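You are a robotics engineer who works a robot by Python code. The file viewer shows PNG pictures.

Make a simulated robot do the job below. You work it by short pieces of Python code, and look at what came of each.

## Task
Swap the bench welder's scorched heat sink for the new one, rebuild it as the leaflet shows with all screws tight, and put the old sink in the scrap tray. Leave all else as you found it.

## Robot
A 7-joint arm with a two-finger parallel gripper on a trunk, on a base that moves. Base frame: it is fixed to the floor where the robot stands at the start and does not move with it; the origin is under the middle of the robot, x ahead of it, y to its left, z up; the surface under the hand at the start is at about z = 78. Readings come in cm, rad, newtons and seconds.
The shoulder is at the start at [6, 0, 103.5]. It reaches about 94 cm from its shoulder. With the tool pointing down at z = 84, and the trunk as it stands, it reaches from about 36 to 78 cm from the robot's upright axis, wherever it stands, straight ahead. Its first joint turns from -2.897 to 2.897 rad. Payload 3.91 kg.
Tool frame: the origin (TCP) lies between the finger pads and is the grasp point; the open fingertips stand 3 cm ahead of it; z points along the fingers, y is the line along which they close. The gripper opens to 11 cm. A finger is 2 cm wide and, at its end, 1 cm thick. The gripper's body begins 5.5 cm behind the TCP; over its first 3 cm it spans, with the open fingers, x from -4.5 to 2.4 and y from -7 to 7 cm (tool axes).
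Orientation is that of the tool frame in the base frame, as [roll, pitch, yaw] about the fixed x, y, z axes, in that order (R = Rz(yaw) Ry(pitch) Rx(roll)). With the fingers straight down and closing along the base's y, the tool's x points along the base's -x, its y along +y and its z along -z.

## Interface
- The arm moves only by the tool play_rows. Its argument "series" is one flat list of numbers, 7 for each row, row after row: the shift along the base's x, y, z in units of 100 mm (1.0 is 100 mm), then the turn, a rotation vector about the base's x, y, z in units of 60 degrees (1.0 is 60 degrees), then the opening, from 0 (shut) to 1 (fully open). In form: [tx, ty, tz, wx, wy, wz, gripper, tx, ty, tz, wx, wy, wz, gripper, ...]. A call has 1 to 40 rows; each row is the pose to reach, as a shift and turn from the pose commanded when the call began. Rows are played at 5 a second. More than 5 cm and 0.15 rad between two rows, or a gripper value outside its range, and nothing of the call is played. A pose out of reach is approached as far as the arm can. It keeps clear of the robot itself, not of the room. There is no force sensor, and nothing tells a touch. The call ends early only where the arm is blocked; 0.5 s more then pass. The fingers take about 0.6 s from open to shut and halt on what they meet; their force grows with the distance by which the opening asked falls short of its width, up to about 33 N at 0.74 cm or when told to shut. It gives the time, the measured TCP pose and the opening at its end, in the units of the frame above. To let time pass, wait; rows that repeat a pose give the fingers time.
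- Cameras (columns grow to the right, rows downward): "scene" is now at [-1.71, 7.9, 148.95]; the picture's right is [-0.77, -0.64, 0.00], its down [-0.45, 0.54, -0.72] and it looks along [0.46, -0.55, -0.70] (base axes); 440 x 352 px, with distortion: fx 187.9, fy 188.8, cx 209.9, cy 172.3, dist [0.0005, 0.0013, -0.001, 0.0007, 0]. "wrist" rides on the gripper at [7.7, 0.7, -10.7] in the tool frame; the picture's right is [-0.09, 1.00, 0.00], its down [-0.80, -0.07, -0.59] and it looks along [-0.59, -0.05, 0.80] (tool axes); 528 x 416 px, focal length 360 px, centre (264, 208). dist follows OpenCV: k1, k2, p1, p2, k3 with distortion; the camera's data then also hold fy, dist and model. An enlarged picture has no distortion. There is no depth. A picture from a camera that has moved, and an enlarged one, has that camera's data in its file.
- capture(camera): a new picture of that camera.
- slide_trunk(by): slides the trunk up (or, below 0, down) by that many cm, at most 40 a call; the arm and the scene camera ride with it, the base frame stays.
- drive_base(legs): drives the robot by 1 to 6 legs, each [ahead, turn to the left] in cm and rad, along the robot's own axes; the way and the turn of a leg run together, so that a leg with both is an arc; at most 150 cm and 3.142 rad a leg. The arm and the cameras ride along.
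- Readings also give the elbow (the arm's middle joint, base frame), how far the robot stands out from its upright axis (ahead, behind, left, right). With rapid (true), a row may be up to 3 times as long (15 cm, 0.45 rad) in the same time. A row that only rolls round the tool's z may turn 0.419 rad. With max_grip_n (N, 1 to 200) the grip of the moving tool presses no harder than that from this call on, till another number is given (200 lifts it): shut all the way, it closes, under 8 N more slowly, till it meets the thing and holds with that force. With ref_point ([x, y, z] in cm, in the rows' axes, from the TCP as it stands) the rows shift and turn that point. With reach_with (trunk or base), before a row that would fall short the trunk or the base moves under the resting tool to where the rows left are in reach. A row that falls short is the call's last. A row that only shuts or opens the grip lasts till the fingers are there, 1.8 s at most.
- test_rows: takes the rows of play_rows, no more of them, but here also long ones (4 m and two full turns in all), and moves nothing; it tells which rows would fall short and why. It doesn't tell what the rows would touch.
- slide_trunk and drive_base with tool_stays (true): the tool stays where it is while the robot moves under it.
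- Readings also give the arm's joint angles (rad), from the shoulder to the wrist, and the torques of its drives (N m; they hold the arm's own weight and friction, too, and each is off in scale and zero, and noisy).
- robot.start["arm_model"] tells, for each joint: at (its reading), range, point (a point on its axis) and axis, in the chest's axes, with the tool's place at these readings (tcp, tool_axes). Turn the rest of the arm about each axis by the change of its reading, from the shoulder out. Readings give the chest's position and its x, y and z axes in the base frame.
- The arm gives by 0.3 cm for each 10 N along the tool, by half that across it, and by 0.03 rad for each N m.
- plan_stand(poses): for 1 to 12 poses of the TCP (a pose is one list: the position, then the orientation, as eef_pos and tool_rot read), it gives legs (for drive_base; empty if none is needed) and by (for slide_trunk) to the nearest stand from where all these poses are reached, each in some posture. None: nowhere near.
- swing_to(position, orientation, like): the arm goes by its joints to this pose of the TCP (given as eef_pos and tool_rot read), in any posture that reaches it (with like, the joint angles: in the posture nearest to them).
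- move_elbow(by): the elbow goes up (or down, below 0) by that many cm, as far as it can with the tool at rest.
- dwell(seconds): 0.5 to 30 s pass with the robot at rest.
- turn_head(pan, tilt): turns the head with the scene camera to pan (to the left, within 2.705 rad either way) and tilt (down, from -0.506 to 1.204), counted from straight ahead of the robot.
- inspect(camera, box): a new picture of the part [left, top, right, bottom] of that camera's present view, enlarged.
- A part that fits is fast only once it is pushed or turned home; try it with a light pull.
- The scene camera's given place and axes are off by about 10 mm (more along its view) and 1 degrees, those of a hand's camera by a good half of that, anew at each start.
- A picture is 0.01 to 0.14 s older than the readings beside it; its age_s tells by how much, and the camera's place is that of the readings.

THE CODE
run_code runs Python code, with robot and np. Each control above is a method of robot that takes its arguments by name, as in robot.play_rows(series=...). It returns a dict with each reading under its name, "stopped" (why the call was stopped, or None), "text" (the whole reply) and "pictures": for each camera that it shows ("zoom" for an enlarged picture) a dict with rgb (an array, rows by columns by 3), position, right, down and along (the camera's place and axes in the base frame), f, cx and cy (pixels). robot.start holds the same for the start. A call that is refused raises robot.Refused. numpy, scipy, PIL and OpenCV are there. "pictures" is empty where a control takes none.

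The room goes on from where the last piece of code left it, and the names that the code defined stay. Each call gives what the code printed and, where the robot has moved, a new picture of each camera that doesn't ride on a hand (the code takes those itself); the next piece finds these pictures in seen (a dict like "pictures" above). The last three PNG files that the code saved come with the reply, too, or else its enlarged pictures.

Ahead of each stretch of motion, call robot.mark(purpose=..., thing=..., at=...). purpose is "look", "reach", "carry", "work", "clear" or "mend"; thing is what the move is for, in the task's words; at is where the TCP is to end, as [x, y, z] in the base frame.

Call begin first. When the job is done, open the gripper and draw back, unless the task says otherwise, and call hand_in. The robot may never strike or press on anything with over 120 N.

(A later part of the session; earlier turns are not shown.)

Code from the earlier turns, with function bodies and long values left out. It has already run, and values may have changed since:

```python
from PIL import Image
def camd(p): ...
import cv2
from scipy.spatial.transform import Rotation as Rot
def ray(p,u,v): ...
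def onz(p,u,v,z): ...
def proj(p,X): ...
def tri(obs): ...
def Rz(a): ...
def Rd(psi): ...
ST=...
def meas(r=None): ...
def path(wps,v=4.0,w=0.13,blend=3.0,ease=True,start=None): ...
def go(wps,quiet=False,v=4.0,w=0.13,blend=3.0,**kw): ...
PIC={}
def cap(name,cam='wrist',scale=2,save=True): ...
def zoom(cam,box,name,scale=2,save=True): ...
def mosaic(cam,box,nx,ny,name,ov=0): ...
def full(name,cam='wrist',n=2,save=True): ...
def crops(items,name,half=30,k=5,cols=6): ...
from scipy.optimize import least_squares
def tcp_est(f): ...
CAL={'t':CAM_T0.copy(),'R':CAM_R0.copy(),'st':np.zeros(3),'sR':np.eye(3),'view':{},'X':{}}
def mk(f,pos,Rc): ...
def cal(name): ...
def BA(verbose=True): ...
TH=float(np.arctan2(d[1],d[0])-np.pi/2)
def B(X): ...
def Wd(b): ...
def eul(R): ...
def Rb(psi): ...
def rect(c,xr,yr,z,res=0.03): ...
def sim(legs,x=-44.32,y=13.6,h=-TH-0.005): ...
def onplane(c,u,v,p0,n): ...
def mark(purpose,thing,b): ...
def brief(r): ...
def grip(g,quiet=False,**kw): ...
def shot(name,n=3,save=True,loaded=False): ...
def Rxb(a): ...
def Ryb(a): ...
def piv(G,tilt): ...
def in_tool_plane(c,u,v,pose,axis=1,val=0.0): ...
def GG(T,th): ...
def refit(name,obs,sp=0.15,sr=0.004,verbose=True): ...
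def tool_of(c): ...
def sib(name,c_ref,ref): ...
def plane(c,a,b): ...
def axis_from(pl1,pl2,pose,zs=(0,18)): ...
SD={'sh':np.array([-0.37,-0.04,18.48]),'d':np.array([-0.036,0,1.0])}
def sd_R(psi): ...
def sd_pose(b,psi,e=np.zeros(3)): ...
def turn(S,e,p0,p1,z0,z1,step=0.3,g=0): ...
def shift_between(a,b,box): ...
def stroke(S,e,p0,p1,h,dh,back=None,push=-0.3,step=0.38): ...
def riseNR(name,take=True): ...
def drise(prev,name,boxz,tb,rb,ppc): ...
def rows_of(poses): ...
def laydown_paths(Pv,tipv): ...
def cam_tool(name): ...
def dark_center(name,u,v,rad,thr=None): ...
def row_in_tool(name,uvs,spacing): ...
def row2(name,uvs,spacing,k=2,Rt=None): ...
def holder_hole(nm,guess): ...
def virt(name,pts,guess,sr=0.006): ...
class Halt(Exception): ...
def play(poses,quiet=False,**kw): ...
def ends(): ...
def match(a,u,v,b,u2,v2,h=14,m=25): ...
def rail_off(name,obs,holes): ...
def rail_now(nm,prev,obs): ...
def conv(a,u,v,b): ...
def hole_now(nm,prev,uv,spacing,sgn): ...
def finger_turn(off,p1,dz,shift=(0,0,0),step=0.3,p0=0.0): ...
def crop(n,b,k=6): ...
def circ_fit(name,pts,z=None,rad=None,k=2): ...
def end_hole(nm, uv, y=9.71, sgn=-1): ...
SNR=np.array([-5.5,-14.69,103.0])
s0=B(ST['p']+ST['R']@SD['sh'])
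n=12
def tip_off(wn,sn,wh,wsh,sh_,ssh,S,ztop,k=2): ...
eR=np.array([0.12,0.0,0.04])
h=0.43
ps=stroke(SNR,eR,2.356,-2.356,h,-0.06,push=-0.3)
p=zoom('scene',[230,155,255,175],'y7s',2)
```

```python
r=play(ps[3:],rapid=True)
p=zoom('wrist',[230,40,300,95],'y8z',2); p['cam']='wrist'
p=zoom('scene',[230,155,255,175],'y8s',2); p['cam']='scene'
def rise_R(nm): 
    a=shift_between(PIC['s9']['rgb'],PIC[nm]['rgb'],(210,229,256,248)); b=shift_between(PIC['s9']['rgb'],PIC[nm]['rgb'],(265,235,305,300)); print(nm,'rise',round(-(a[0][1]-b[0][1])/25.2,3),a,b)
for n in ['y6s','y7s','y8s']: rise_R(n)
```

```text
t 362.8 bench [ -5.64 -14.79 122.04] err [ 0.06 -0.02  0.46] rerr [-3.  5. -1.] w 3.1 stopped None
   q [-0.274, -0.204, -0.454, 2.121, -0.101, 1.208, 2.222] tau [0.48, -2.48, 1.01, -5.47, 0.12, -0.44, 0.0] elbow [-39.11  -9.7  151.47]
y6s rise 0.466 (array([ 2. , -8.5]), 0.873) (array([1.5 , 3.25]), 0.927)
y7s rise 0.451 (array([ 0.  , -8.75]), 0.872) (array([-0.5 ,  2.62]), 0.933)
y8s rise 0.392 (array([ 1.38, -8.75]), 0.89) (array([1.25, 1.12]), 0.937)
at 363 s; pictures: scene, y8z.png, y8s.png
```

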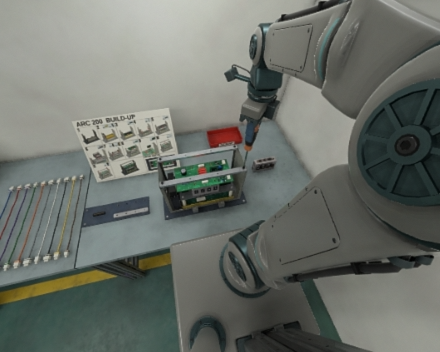

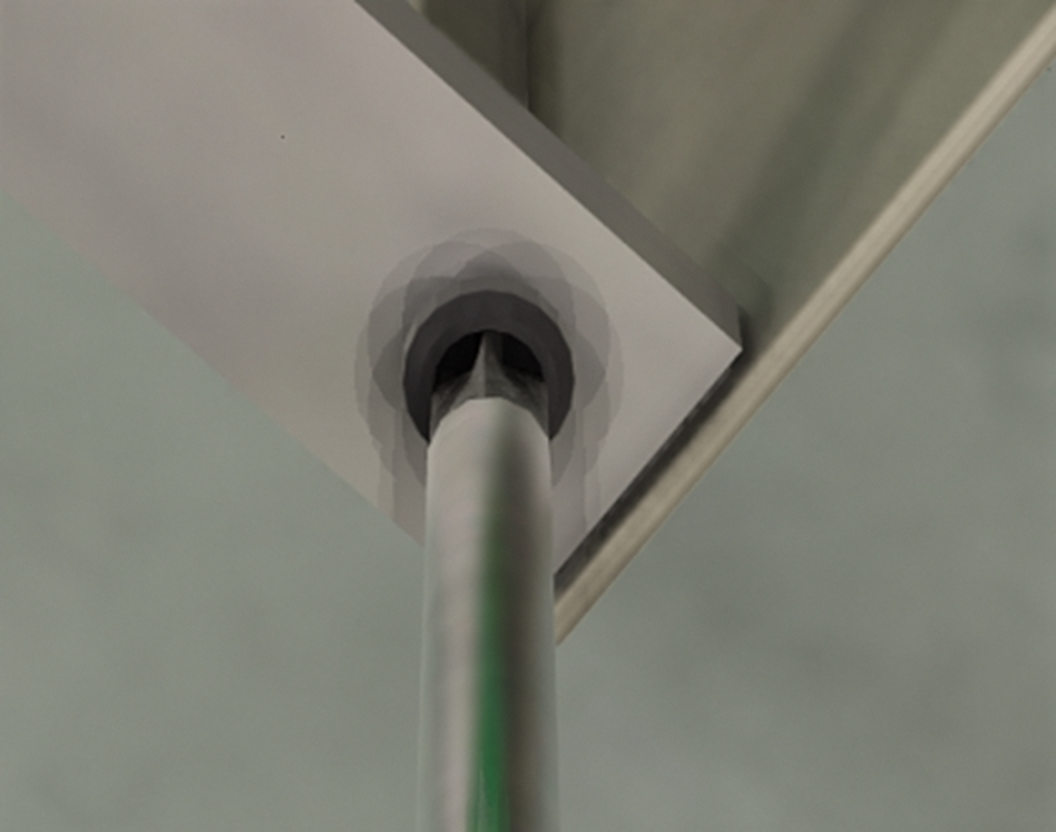

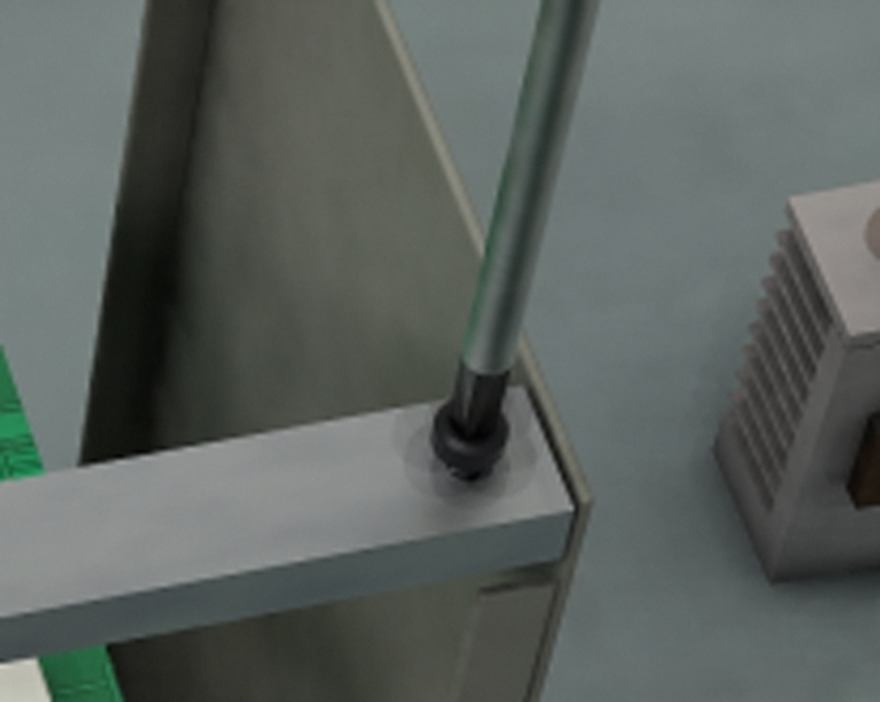

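```python
def cycle(S,e,p0,p1,h,dh=-0.06,push=-0.3,pcur=None,step=0.38):
    pcur=p1 if pcur is None else pcur
    ps=[sd_pose(S+[0,0,h+0.2],pcur,e)+(0,),sd_pose(S+[0,0,h+0.9],pcur,e)+(0,)]+turn(S,e,pcur,p0,h+1.0,h+1.0,step=0.42)
    return ps+stroke(S,e,p0,p1,h,dh,push=push,step=step)
def rise_R(nm,box=(265,235,305,300)): 
    p=zoom('scene',[230,155,255,175],nm,2); p['cam']='scene'
    a=shift_between(PIC['s9']['rgb'],PIC[nm]['rgb'],(210,229,256,248)); b=shift_between(PIC['s9']['rgb'],PIC[nm]['rgb'],box); d=-(a[0][1]-b[0][1])/25.2; print(nm,'rise',round(d,3),a,b); return d
h=0.40; eR=np.array([0.1,0.03,0.04]); last=0.392
for i in range(4):
    r=play(cycle(SNR,eR,2.356,-2.356,h),rapid=True); h-=0.06
    d=rise_R('y9s%d'%i)
    if last-d<0.02 or B(r['elbow'])[1]<-25: break
    last=d
p=zoom('wrist',[230,40,300,95],'y9z',2); p['cam']='wrist'
```

```text
t 369.6 bench [ -5.79 -14.85 121.96] err [-0.11 -0.05  0.41] rerr [-3.  0.  1.] w 3.1 stopped None
   q [-0.279, -0.209, -0.459, 2.126, -0.103, 1.203, 2.222] tau [0.17, -3.04, 1.31, -5.55, 0.4, -0.5, -0.05] elbow [-39.57  -9.88 151.32]
y9s0 rise 0.268 (array([ 0.75, -5.5 ]), 0.917) (array([0.38, 1.25]), 0.938)
t 376.4 bench [ -5.68 -14.84 121.88] err [ 0.   -0.04  0.39] rerr [-2.  5.  1.] w 3.1 stopped None
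   q [-0.283, -0.202, -0.464, 2.122, -0.101, 1.206, 2.224] tau [0.4, -2.97, 1.14, -5.51, 0.34, -0.5, -0.03] elbow [-38.94  -9.92 151.47]
y9s1 rise 0.238 (array([ 0.  , -4.38]), 0.943) (array([0.  , 1.62]), 0.941)
t 383.5 bench [ -5.7  -14.9  121.81] err [-0.02 -0.1   0.38] rerr [-2.  7. -2.] w 3.1 stopped None
   q [-0.309, -0.202, -0.487, 2.122, -0.106, 1.206, 2.227] tau [-0.38, -2.85, 1.34, -5.64, 0.42, -0.56, -0.01] elbow [-39.3   -9.79 151.35]
y9s2 rise 0.203 (array([ 0.  , -2.75]), 0.972) (array([0.75, 2.38]), 0.937)
t 390.3 bench [ -5.59 -14.78 121.67] err [0.08 0.02 0.3 ] rerr [-2.  4. -1.] w 3.1 stopped None
   q [-0.33, -0.208, -0.503, 2.126, -0.112, 1.204, 2.236] tau [0.06, -3.58, 1.39, -6.42, 0.48, -0.43, -0.05] elbow [-39.33 -10.36 151.18]
y9s3 rise 0.154 (array([-1.  , -2.75]), 0.978) (array([0.25, 1.12]), 0.938)
at 390 s; pictures: scene, y9s2.png, y9s3.png, y9z.png
```

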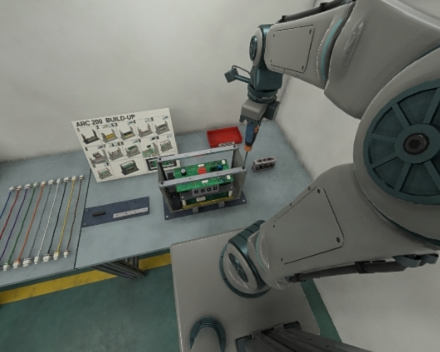

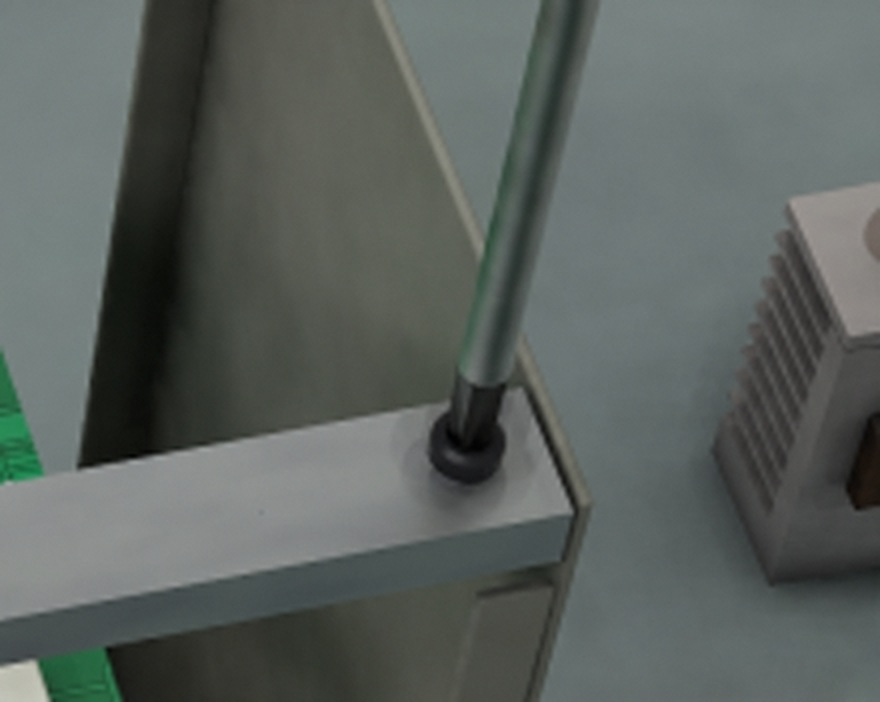

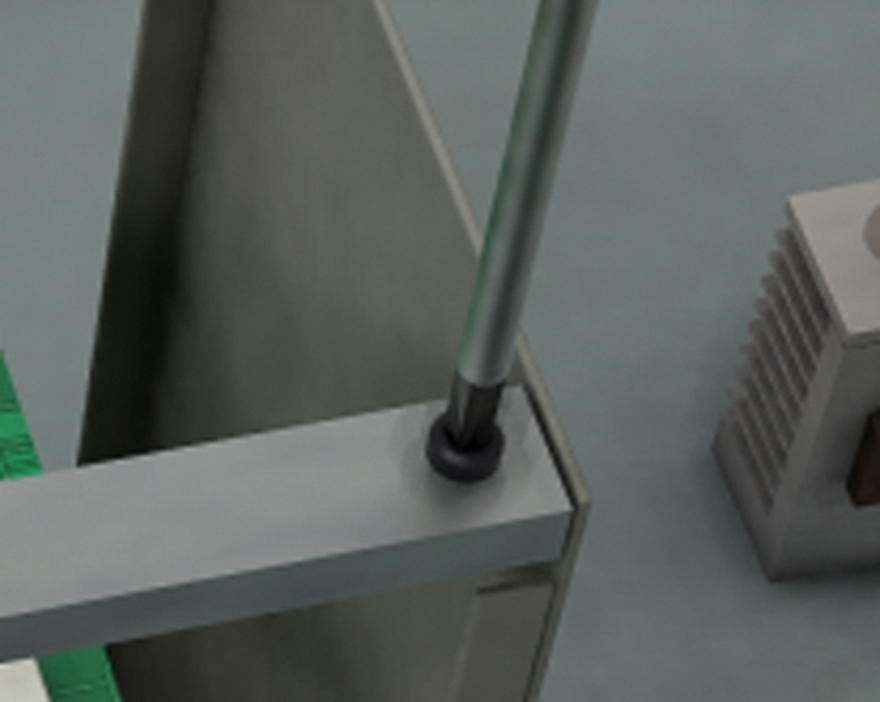

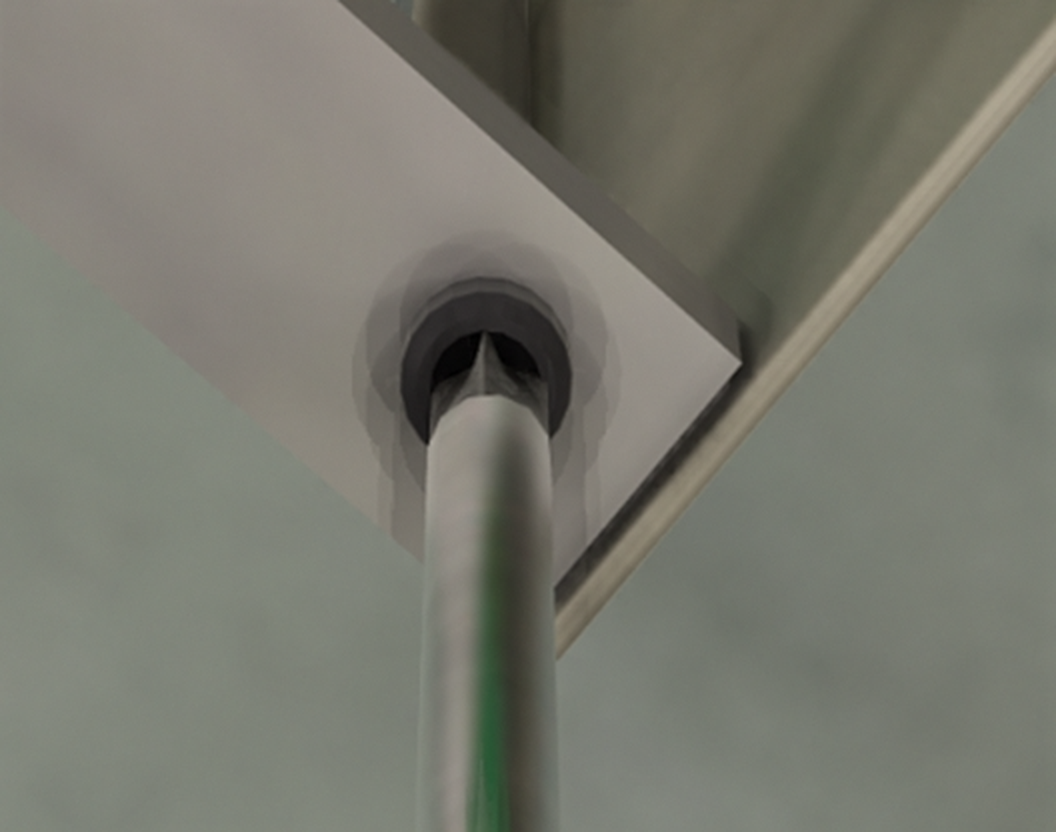

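```python
for nm in ['s10','s11','s12','s13','s14','s15','s16','y6s','y7s','y8s','y9s0','y9s1','y9s2','y9s3']:
    if PIC[nm]['rgb'].shape!=PIC['s9']['rgb'].shape or abs(PIC[nm]['f']-PIC['s9']['f'])>1: print(nm,'other box'); continue
    a=shift_between(PIC['s9']['rgb'],PIC[nm]['rgb'],(210,229,256,248)); b=shift_between(PIC['s9']['rgb'],PIC[nm]['rgb'],(234,288,282,320)); c=shift_between(PIC['s9']['rgb'],PIC[nm]['rgb'],(287,235,305,275))
    print(nm,round(-(a[0][1]-b[0][1])/25.2,3),round(-(a[0][1]-c[0][1])/25.2,3),a,b,c)
Image.fromarray(np.hstack([crop(n,(200,175,310,325),4) for n in ['s9','s10','y9s3']])).save('c.png')
```

```text
s10 -0.01 -0.01 (array([-0.62, -1.75]), 0.984) (array([-0.38, -2.  ]), 0.982) (array([-0.5, -2. ]), 0.991)
s11 0.015 0.02 (array([-0.5 , -2.38]), 0.984) (array([-0.5, -2. ]), 0.974) (array([-0.75, -1.88]), 0.99)
s12 0.04 0.04 (array([ 0.12, -1.75]), 0.99) (array([ 0.  , -0.75]), 0.978) (array([-0.12, -0.75]), 0.992)
s13 0.228 0.243 (array([ 1.25, -5.5 ]), 0.939) (array([-0.38,  0.25]), 0.983) (array([-0.5 ,  0.62]), 0.991)
s14 0.253 0.268 (array([ 1.12, -6.25]), 0.919) (array([-0.62,  0.12]), 0.98) (array([-0.88,  0.5 ]), 0.987)
s15 0.308 0.317 (array([ 0.38, -7.88]), 0.883) (array([-0.38, -0.12]), 0.986) (array([-0.5 ,  0.12]), 0.992)
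s16 0.198 0.213 (array([ 1.38, -4.38]), 0.868) (array([-0.38,  0.62]), 0.977) (array([-0.5,  1. ]), 0.991)
y6s 0.387 0.412 (array([ 2. , -8.5]), 0.873) (array([-0.25,  1.25]), 0.973) (array([0.  , 1.88]), 0.927)
y7s 0.372 0.387 (array([ 0.  , -8.75]), 0.872) (array([-2.12,  0.62]), 0.965) (array([-1.88,  1.  ]), 0.95)
y8s 0.322 0.327 (array([ 1.38, -8.75]), 0.89) (array([-0.62, -0.62]), 0.958) (array([-0.25, -0.5 ]), 0.952)
y9s0 0.203 0.213 (array([ 0.75, -5.5 ]), 0.917) (array([-1.38, -0.38]), 0.962) (array([-1.  , -0.12]), 0.94)
y9s1 0.174 0.179 (array([ 0.  , -4.38]), 0.943) (array([-1.75,  0.  ]), 0.971) (array([-1.5 ,  0.12]), 0.954)
y9s2 0.129 0.144 (array([ 0.  , -2.75]), 0.972) (array([-1. ,  0.5]), 0.962) (array([-0.62,  0.88]), 0.947)
y9s3 0.089 0.094 (array([-1.  , -2.75]), 0.978) (array([-1.62, -0.5 ]), 0.956) (array([-1.25, -0.38]), 0.945)
at 390 s; pictures: c.png
```

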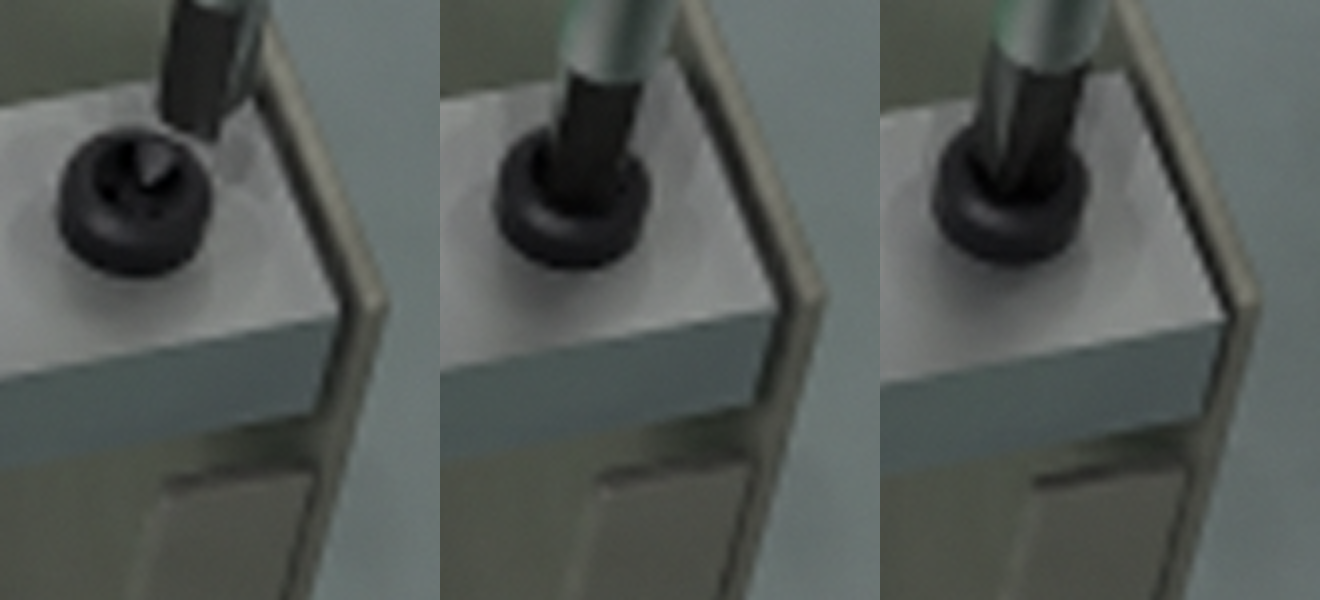

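```python
def tq(r): return r['joint torques'][6]
def rise_R(nm): 
    p=zoom('scene',[230,155,255,175],nm,2); p['cam']='scene'
    a=shift_between(PIC['s9']['rgb'],PIC[nm]['rgb'],(210,229,256,248)); b=shift_between(PIC['s9']['rgb'],PIC[nm]['rgb'],(234,288,282,320)); d=-(a[0][1]-b[0][1])/25.2; print(nm,'rise',round(d,3)); return d
h=0.15; push=-0.38
r=play(cycle(SNR,eR,2.356,-0.8,h,dh=-0.04,push=push,pcur=-2.356),rapid=True); h-=0.04; psi=-0.8
rise_R('z0s')
if abs(tq(r))<0.15:
    r=play(turn(SNR,eR,psi,-2.356,h+push,h+push-0.02,step=0.3),rapid=True); h-=0.02; psi=-2.356
    rise_R('z1s')
p=zoom('wrist',[230,40,300,95],'z1z',2); p['cam']='wrist'
```

```text
t 396.4 bench [ -5.49 -14.73 121.7 ] err [0.03 0.07 0.46] rerr [-8. -4.  3.] w 3.1 stopped None
   q [-0.639, -0.26, -0.745, 2.129, -0.194, 1.206, 0.775] tau [0.17, -0.72, 1.87, -4.95, 0.41, 0.07, -0.01] elbow [-39.51 -13.23 150.72]
z0s rise 0.045
t 398.4 bench [ -5.67 -14.79 121.68] err [0.01 0.01 0.46] rerr [-2. -0.  2.] w 3.1 stopped None
   q [-0.339, -0.211, -0.511, 2.129, -0.113, 1.197, 2.234] tau [-0.42, -2.08, 1.1, -6.01, 0.38, -0.16, -0.05] elbow [-39.39 -10.44 151.41]
z1s rise 0.03
at 398 s; pictures: scene, z0s.png, z1s.png, z1z.png
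```

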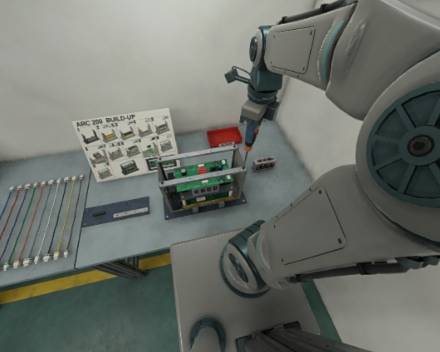

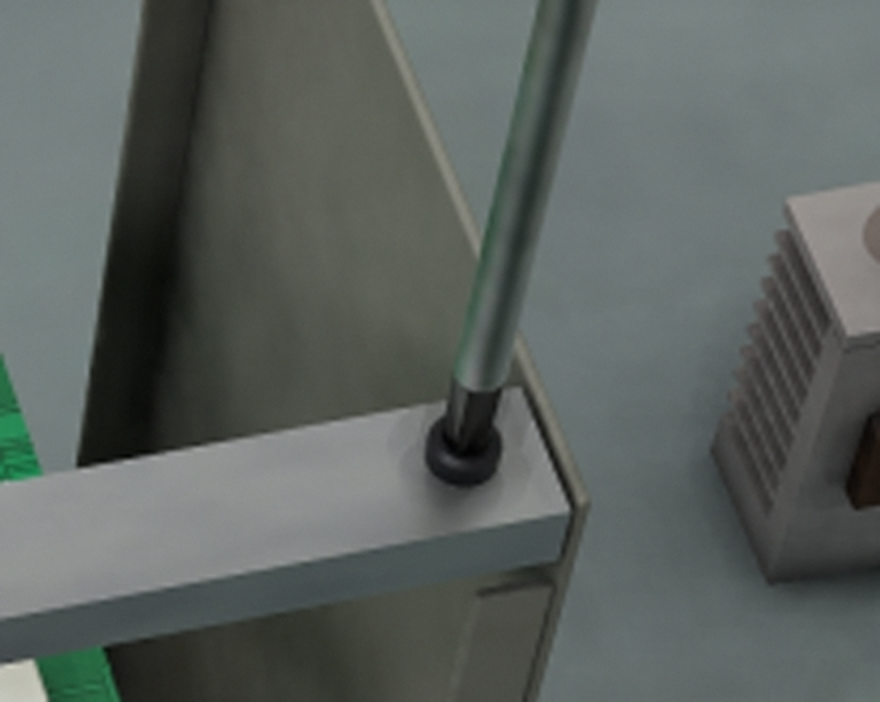

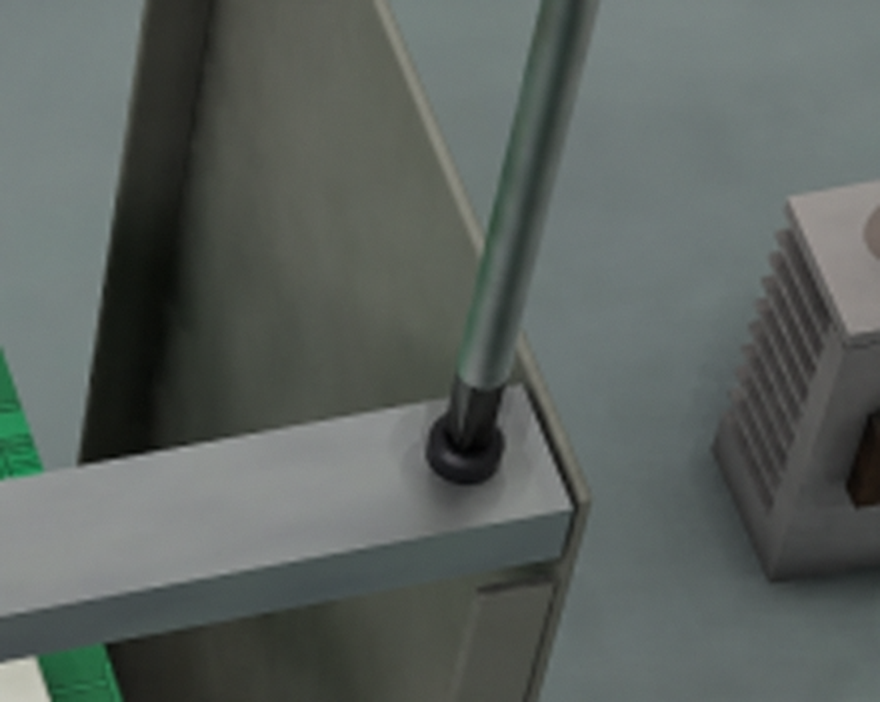

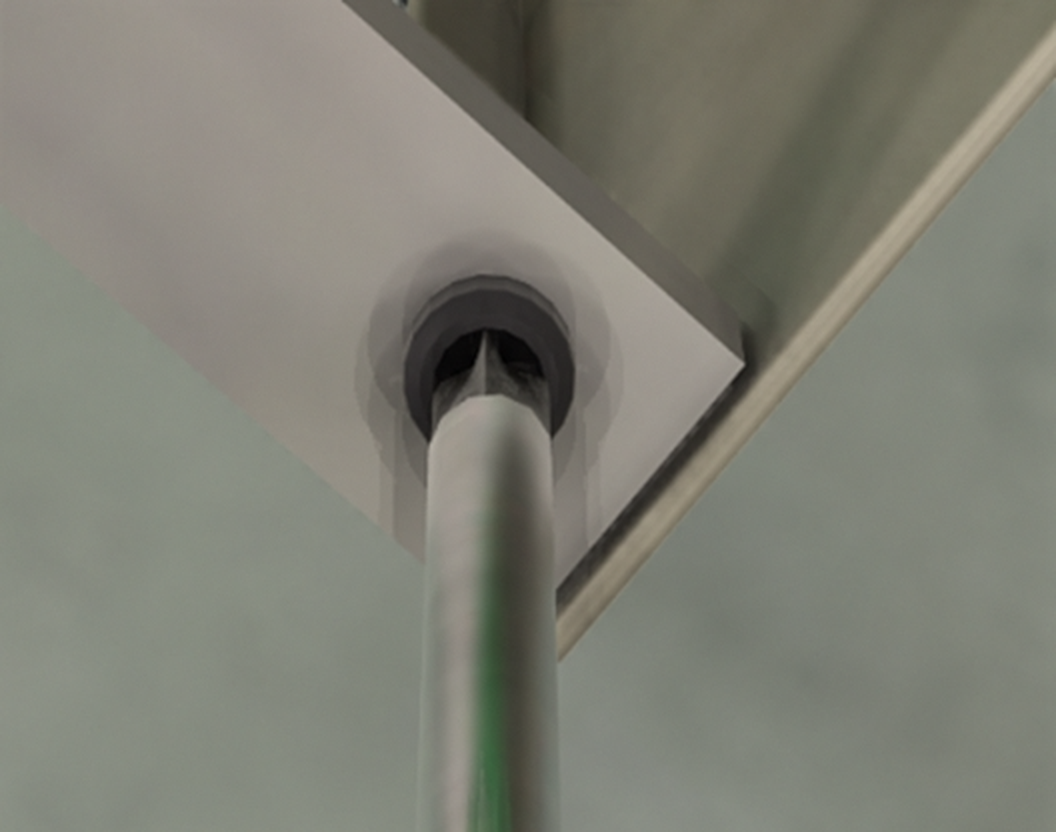

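```python
psi=1.3
r=play(cycle(SNR,eR,2.356,psi,h,dh=-0.013,push=push,pcur=-2.356),rapid=True); h-=0.013
def creep(S,e,psi,h,lim,step,thr,name,push=-0.38):
    r=ST['last']
    while abs(tq(r)+0.04)<thr and psi-step>=lim-1e-6:
        n=int(np.ceil(step/0.25)); dh=-0.08*step/(2*np.pi)
        r=play([sd_pose(S+[0,0,h+push+dh*k/n],psi-step*k/n,e)+(0,) for k in range(1,n+1)],rapid=True,quiet=True); psi-=step; h+=dh
        p,R=meas(r); print('psi',round(psi,2),'tau7',tq(r),'dz',round(p[2]-ST['p'][2],2),'rerr',np.round(Rot.from_matrix(R@ST['R'].T).as_rotvec()[2]*1000),'w',r['gripper_width'])
        if p[2]-ST['p'][2]>0.65 or abs(r['gripper_width']-3.1)>0.12: break
    return psi,h
psi,h=creep(SNR,eR,psi,h,-2.4,0.5,0.12,'z2')
rise_R('z2s')
p=zoom('wrist',[230,40,300,95],'z2z',2); p['cam']='wrist'
shot('z2',n=2)
```

```text
t 403.2 bench [ -5.54 -14.6  121.69] err [0.03 0.01 0.48] rerr [-3. -1.  4.] w 3.1 stopped None
   q [-1.229, -0.557, -1.051, 2.126, -0.494, 1.346, -0.932] tau [0.32, 5.13, 2.22, -3.61, 0.23, 0.09, 0.02] elbow [-38.4  -25.36 146.73]
psi 0.8 tau7 -0.01 dz 0.37 rerr -1.0 w 3.1
psi 0.3 tau7 0.02 dz 0.37 rerr -0.0 w 3.1
psi -0.2 tau7 0.0 dz 0.4 rerr -0.0 w 3.1
psi -0.7 tau7 0.01 dz 0.4 rerr 3.0 w 3.1
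psi -1.2 tau7 -0.04 dz 0.43 rerr 4.0 w 3.1
psi -1.7 tau7 0.03 dz 0.44 rerr 8.0 w 3.1
psi -2.2 tau7 0.12 dz 0.42 rerr 5.0 w 3.1
z2s rise -0.0
at 409 s; pictures: scene, z2s.png, z2z.png, z2.png
```

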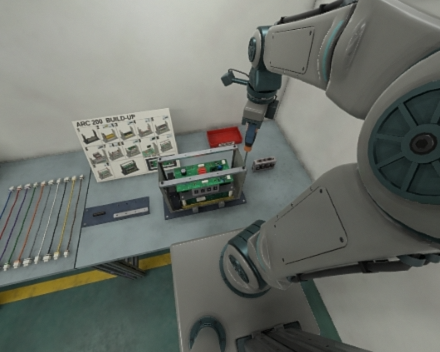

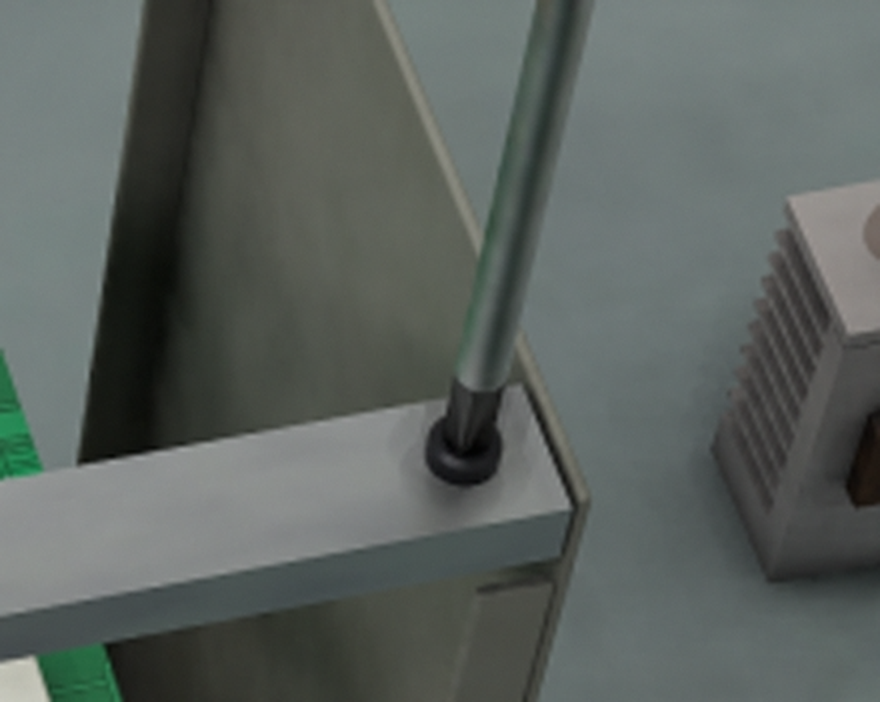

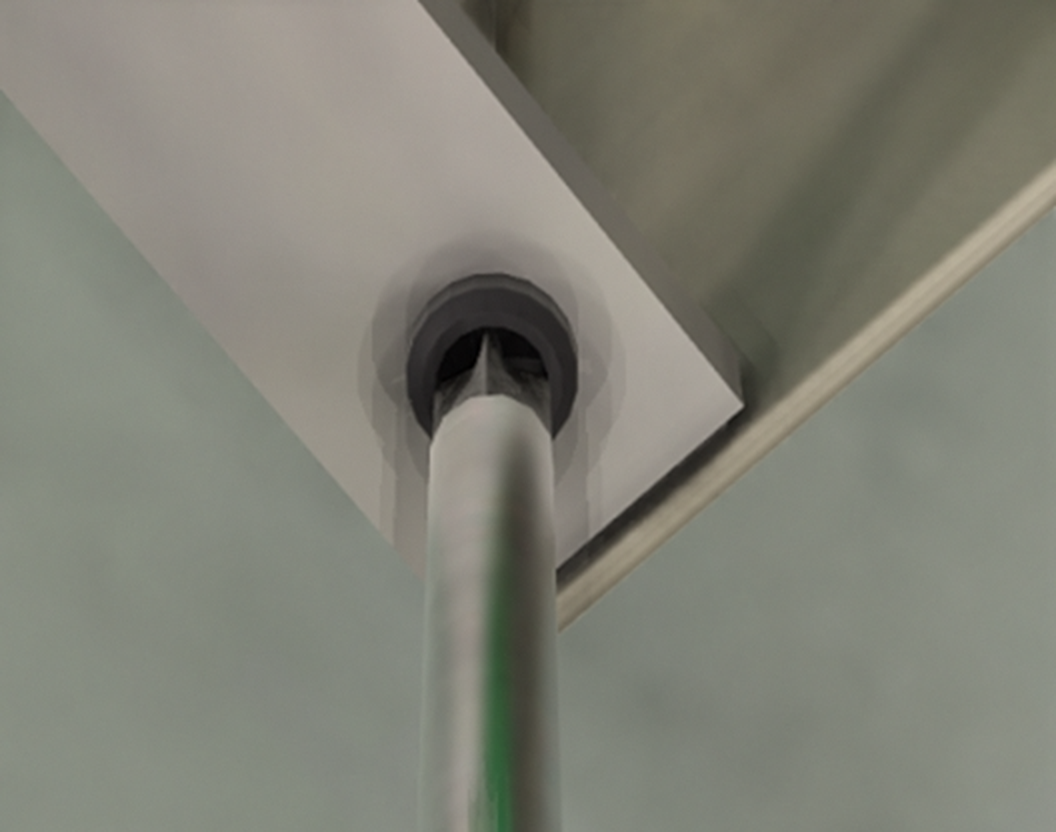

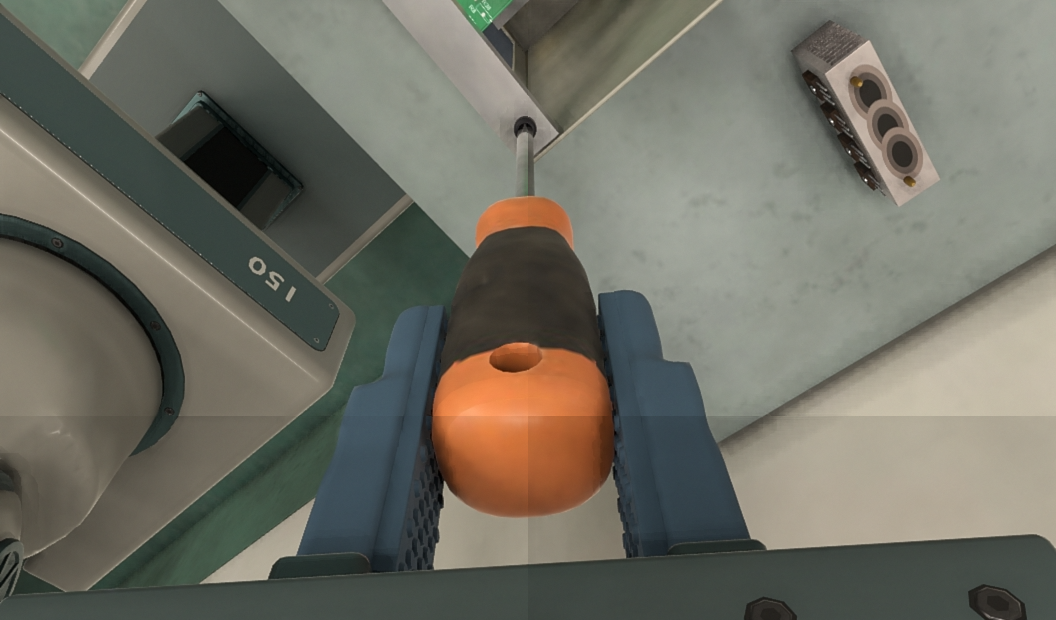

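```python
psi,h=creep(SNR,eR,psi,h,-2.85,0.15,0.45,'z3')
brief(ST['last'])
p=zoom('wrist',[230,40,300,95],'z3z',2); p['cam']='wrist'
shot('z3',n=2)
```

```text
psi -2.35 tau7 0.09 dz 0.42 rerr 10.0 w 3.1
psi -2.5 tau7 0.11 dz 0.42 rerr 8.0 w 3.1
psi -2.65 tau7 0.19 dz 0.36 rerr 9.0 w 3.1
psi -2.8 tau7 0.12 dz 0.51 rerr 4.0 w 3.1
t 411.1 bench [ -5.69 -14.59 121.66] err [0.01 0.17 0.51] rerr [-7.  5.  4.] w 3.1 stopped None
   q [-0.316, -0.204, -0.485, 2.129, -0.112, 1.199, 2.679] tau [-0.25, -1.76, 0.9, -5.69, 0.42, -0.8, 0.12] elbow [-39.18  -9.86 151.36]
at 411 s; pictures: scene, z3z.png, z3.png
```

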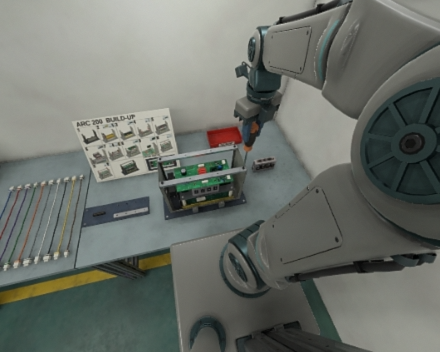

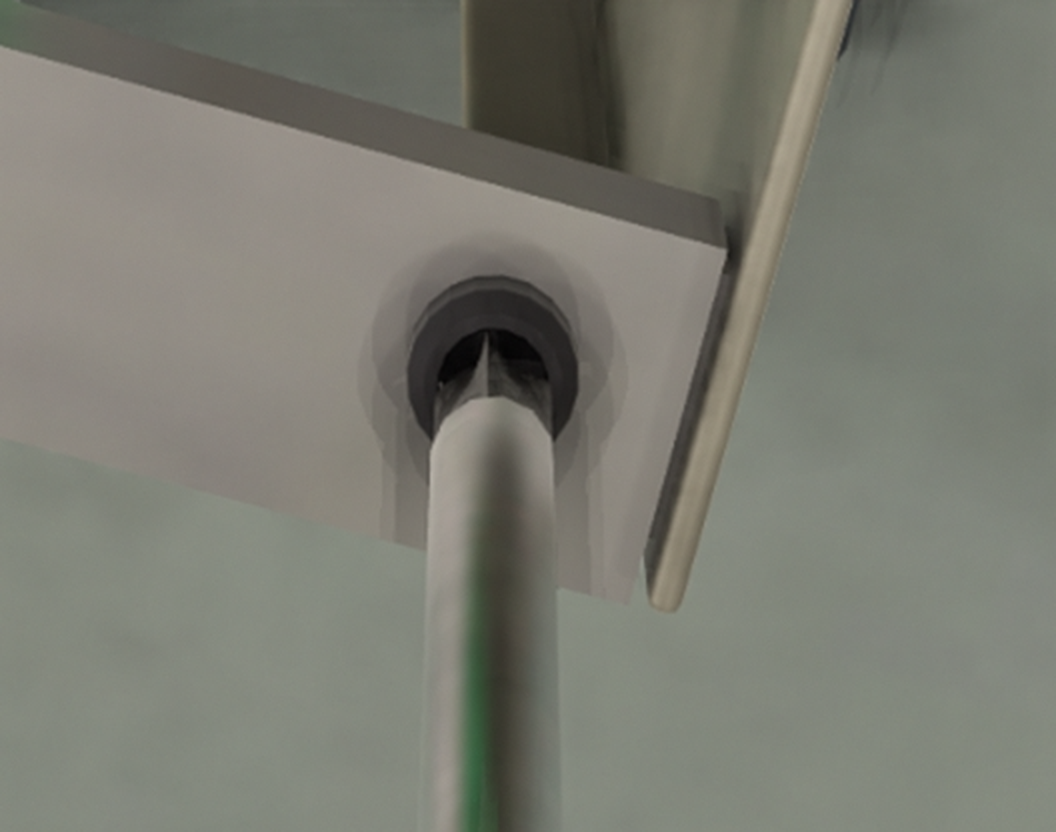

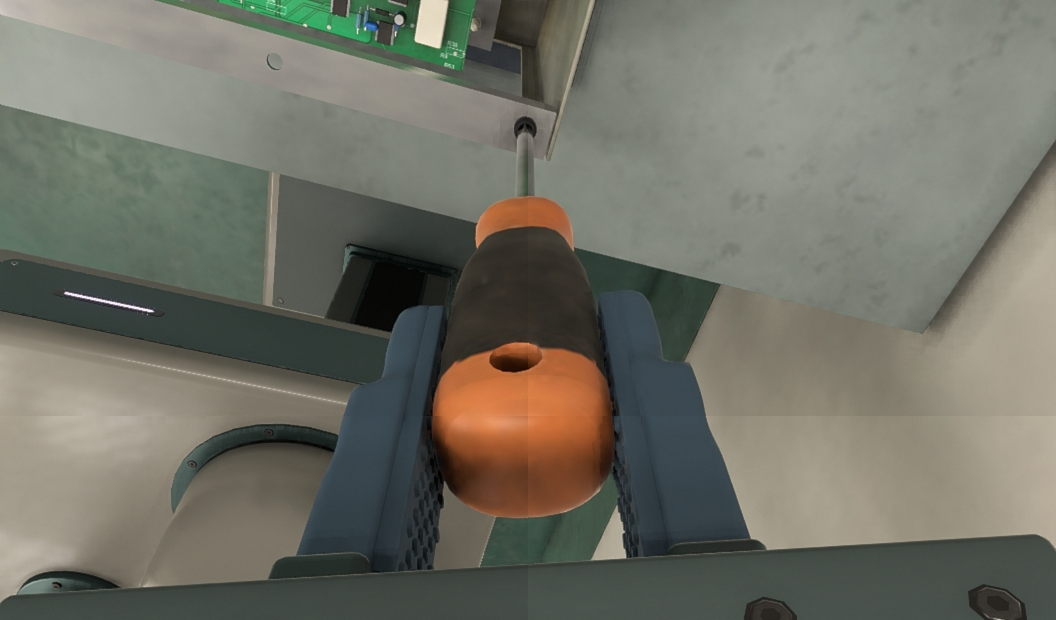

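```python
p_new=psi+np.pi; push=-0.45
ps=[sd_pose(SNR+[0,0,h+0.2],psi+0.03,eR)+(0,),sd_pose(SNR+[0,0,h+0.9],psi+0.1,eR)+(0,)]+turn(SNR,eR,psi+0.1,p_new+0.03,h+1.0,h+1.0,step=0.42)
ps+=[sd_pose(SNR+[0,0,h+z],p_new+0.03,eR)+(0,) for z in (0.45,0,push)]
r=play(ps,rapid=True); psi=p_new+0.03
p=zoom('wrist',[230,40,300,95],'z4z',2); p['cam']='wrist'
psi,h=creep(SNR,eR,psi,h,psi-1.0,0.2,0.42,'z4',push=push)
p=zoom('wrist',[230,40,300,95],'z5z',2); p['cam']='wrist'
rise_R('z5s')
```

```text
t 414.0 bench [ -5.36 -14.62 121.9 ] err [0.14 0.06 0.82] rerr [5. 4. 3.] w 3.1 stopped None
   q [-0.988, -0.375, -0.979, 2.115, -0.319, 1.264, -0.225] tau [0.1, 3.87, 0.8, -0.64, 0.12, -0.31, -0.05] elbow [-39.18 -18.55 149.52]
psi 0.17 tau7 -0.06 dz 0.48 rerr 6.0 w 3.1
psi -0.03 tau7 -0.05 dz 0.65 rerr 4.0 w 3.1
z5s rise -0.005
at 415 s; pictures: scene, z4z.png, z5z.png, z5s.png
```

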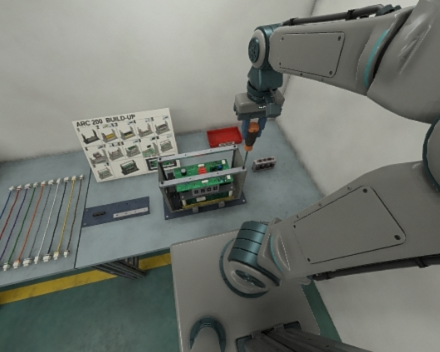

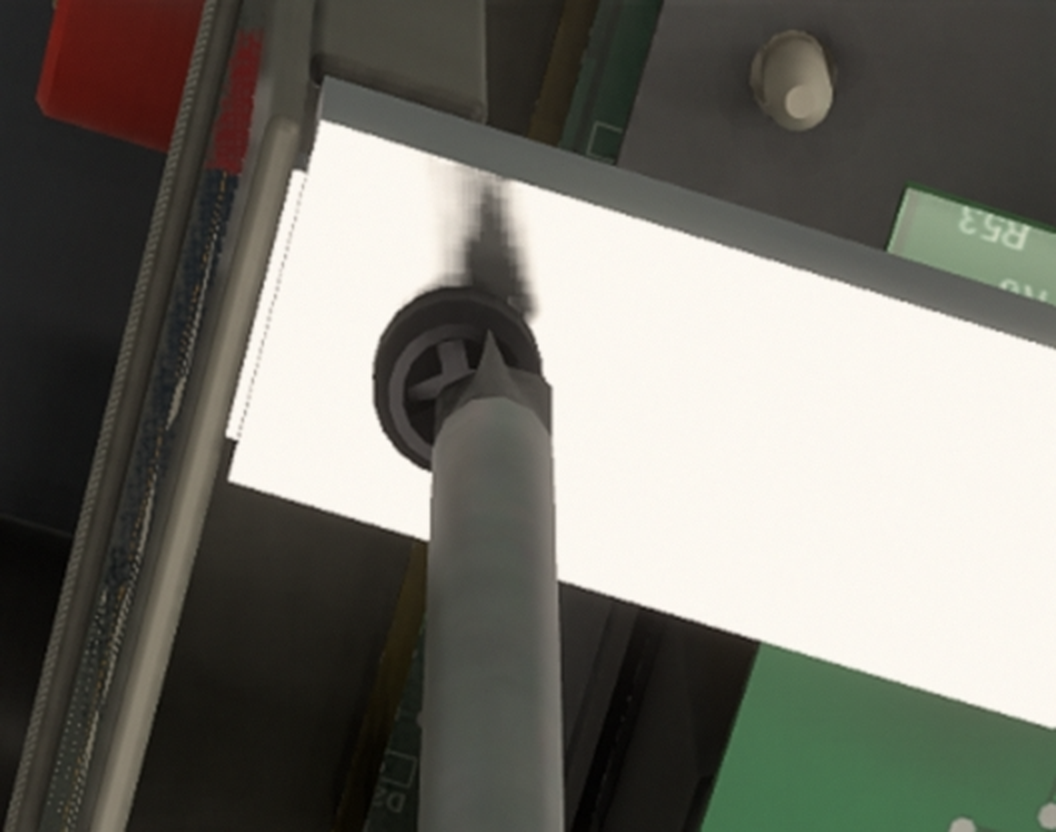

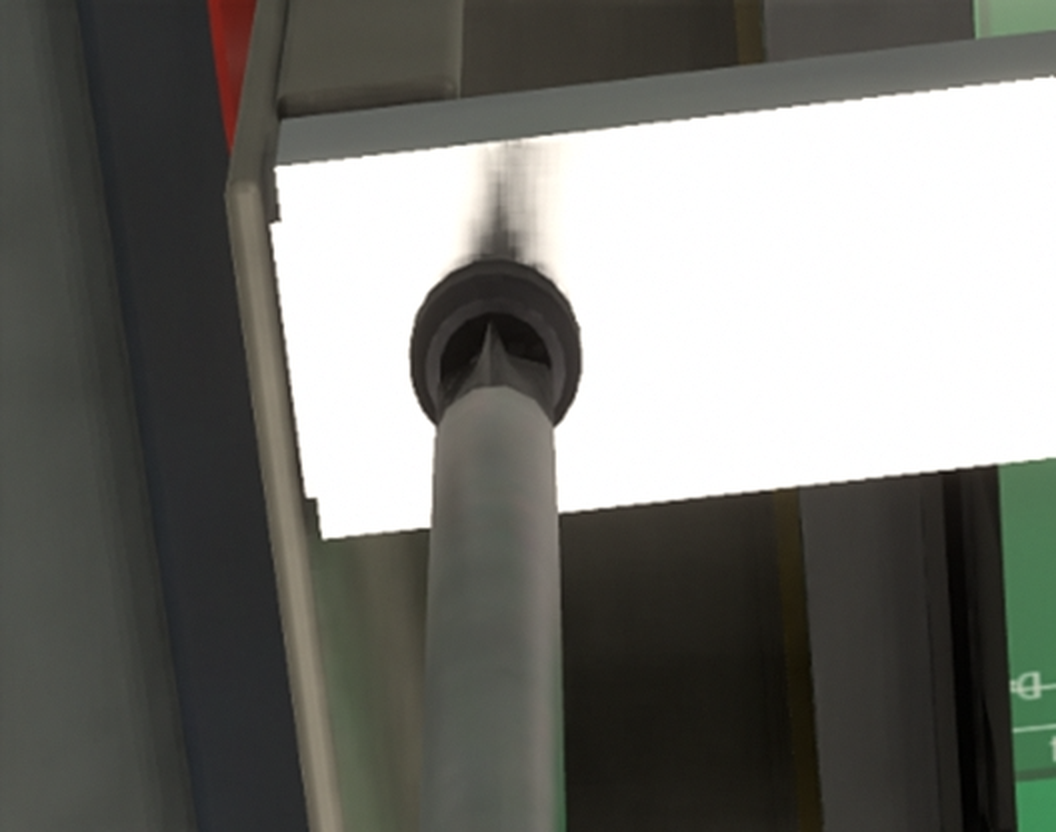

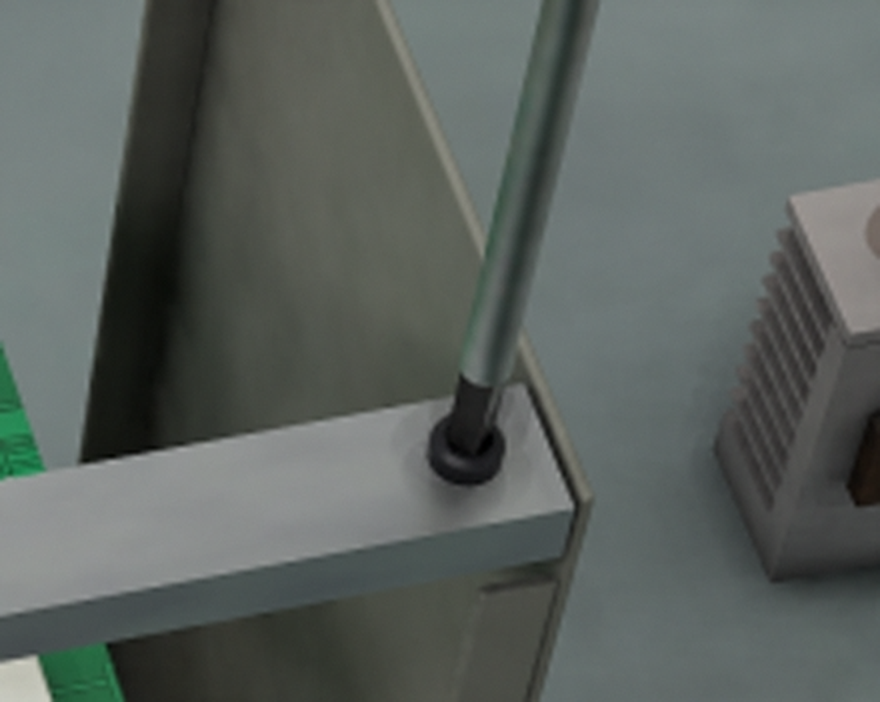

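```python
def bright(n,b=(185,125,305,235),k=4,g=0.5):
    im=crop(n,b,k).astype(float)/255; im=np.clip((im/0.45)**g,0,1); im=(im*255).astype(np.uint8).copy(); cv2.putText(im,n,(10,30),0,1,(255,0,0),2); return im
Image.fromarray(np.vstack([np.hstack([bright(n) for n in ['y7z','y9z','z2z']]),np.hstack([bright(n) for n in ['z3z','z4z','z5z']])])).save('c.png')
brief(ST['last'])
```

```text
t 415.4 bench [ -5.37 -14.75 121.73] err [ 0.12 -0.03  0.65] rerr [-7. -6.  4.] w 3.1 stopped None
   q [-0.876, -0.33, -0.911, 2.124, -0.278, 1.234, 0.112] tau [-0.37, 1.66, 1.19, -2.69, 0.13, 0.42, -0.05] elbow [-39.68 -16.57 150.33]
at 415 s; pictures: c.png
```

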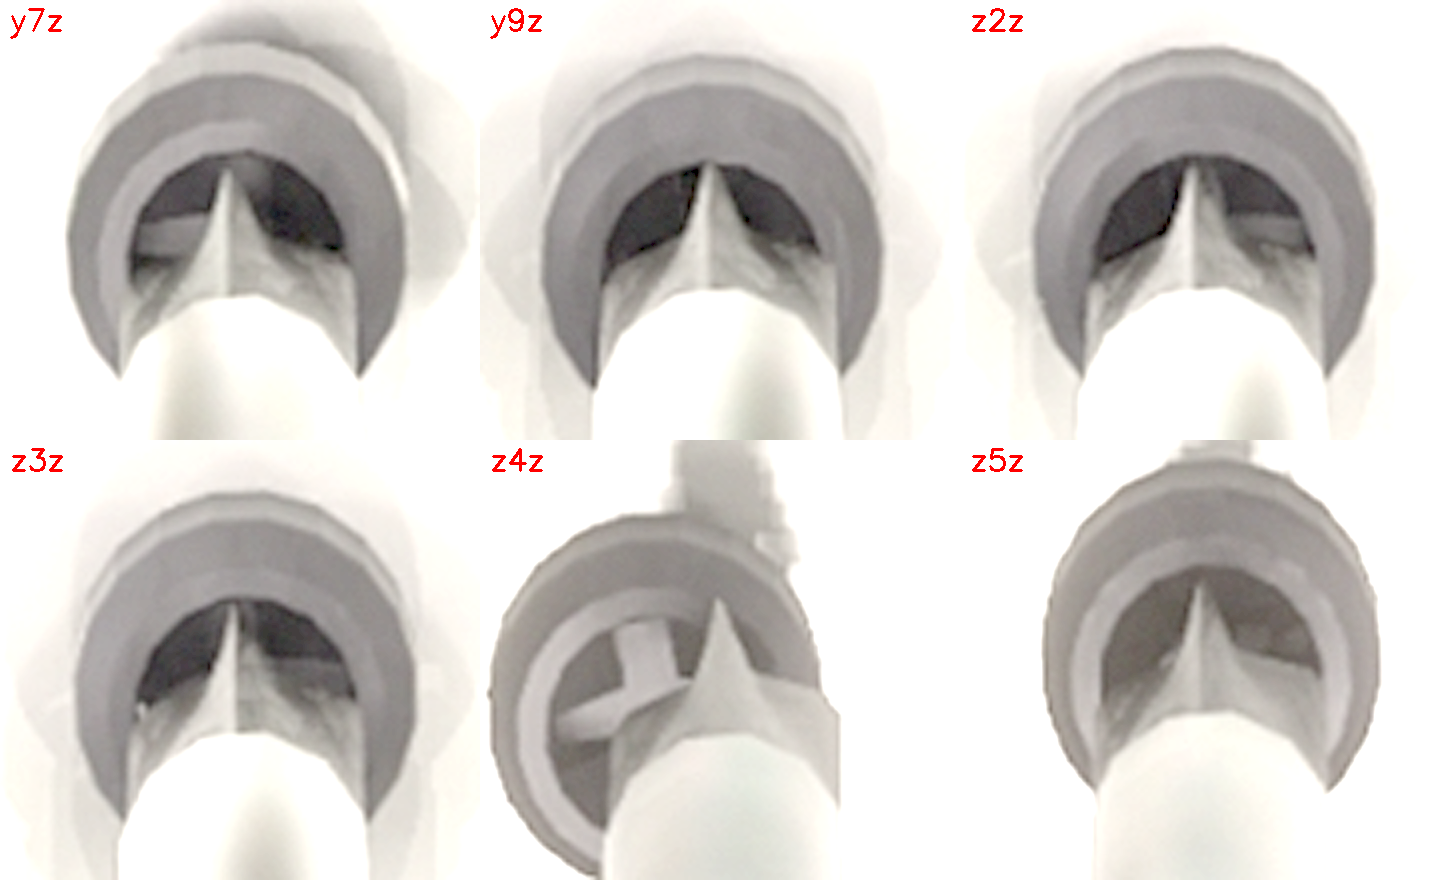

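```python
push=-0.4
r=play(turn(SNR,eR,psi,-1.2,h-0.3,h+push,step=0.25),rapid=True); psi=-1.2
p=zoom('wrist',[230,40,300,95],'z6z',2,save=False); p['cam']='wrist'
psi,h=creep(SNR,eR,psi,h,psi-0.8,0.2,0.42,'z4',push=push)
p=zoom('wrist',[230,40,300,95],'z7z',2,save=False); p['cam']='wrist'
Image.fromarray(np.hstack([bright(n) for n in ['z3z','z6z','z7z']])).save('c.png'); brief(ST['last'])
```

```text
t 417.0 bench [ -5.47 -14.79 121.64] err [0.09 0.03 0.51] rerr [-8. -1.  3.] w 3.1 stopped None
   q [-0.581, -0.244, -0.705, 2.129, -0.178, 1.201, 1.154] tau [-0.18, -0.66, 1.32, -4.08, 0.77, -0.2, -0.08] elbow [-39.29 -12.5  151.03]
psi -1.4 tau7 0.15 dz 0.51 rerr 9.0 w 3.1
psi -1.6 tau7 0.15 dz 0.52 rerr 11.0 w 3.1
psi -1.8 tau7 0.26 dz 0.5 rerr 9.0 w 3.1
psi -2.0 tau7 0.22 dz 0.5 rerr 10.0 w 3.1
t 419.4 bench [ -5.51 -14.87 121.62] err [ 0.13 -0.05  0.5 ] rerr [-4.  9. 10.] w 3.1 stopped None
   q [-0.44, -0.216, -0.597, 2.126, -0.136, 1.204, 1.897] tau [0.26, -1.33, 0.92, -4.55, 0.67, -0.6, 0.22] elbow [-39.09 -11.19 151.  ]
at 419 s; pictures: scene, c.png
```

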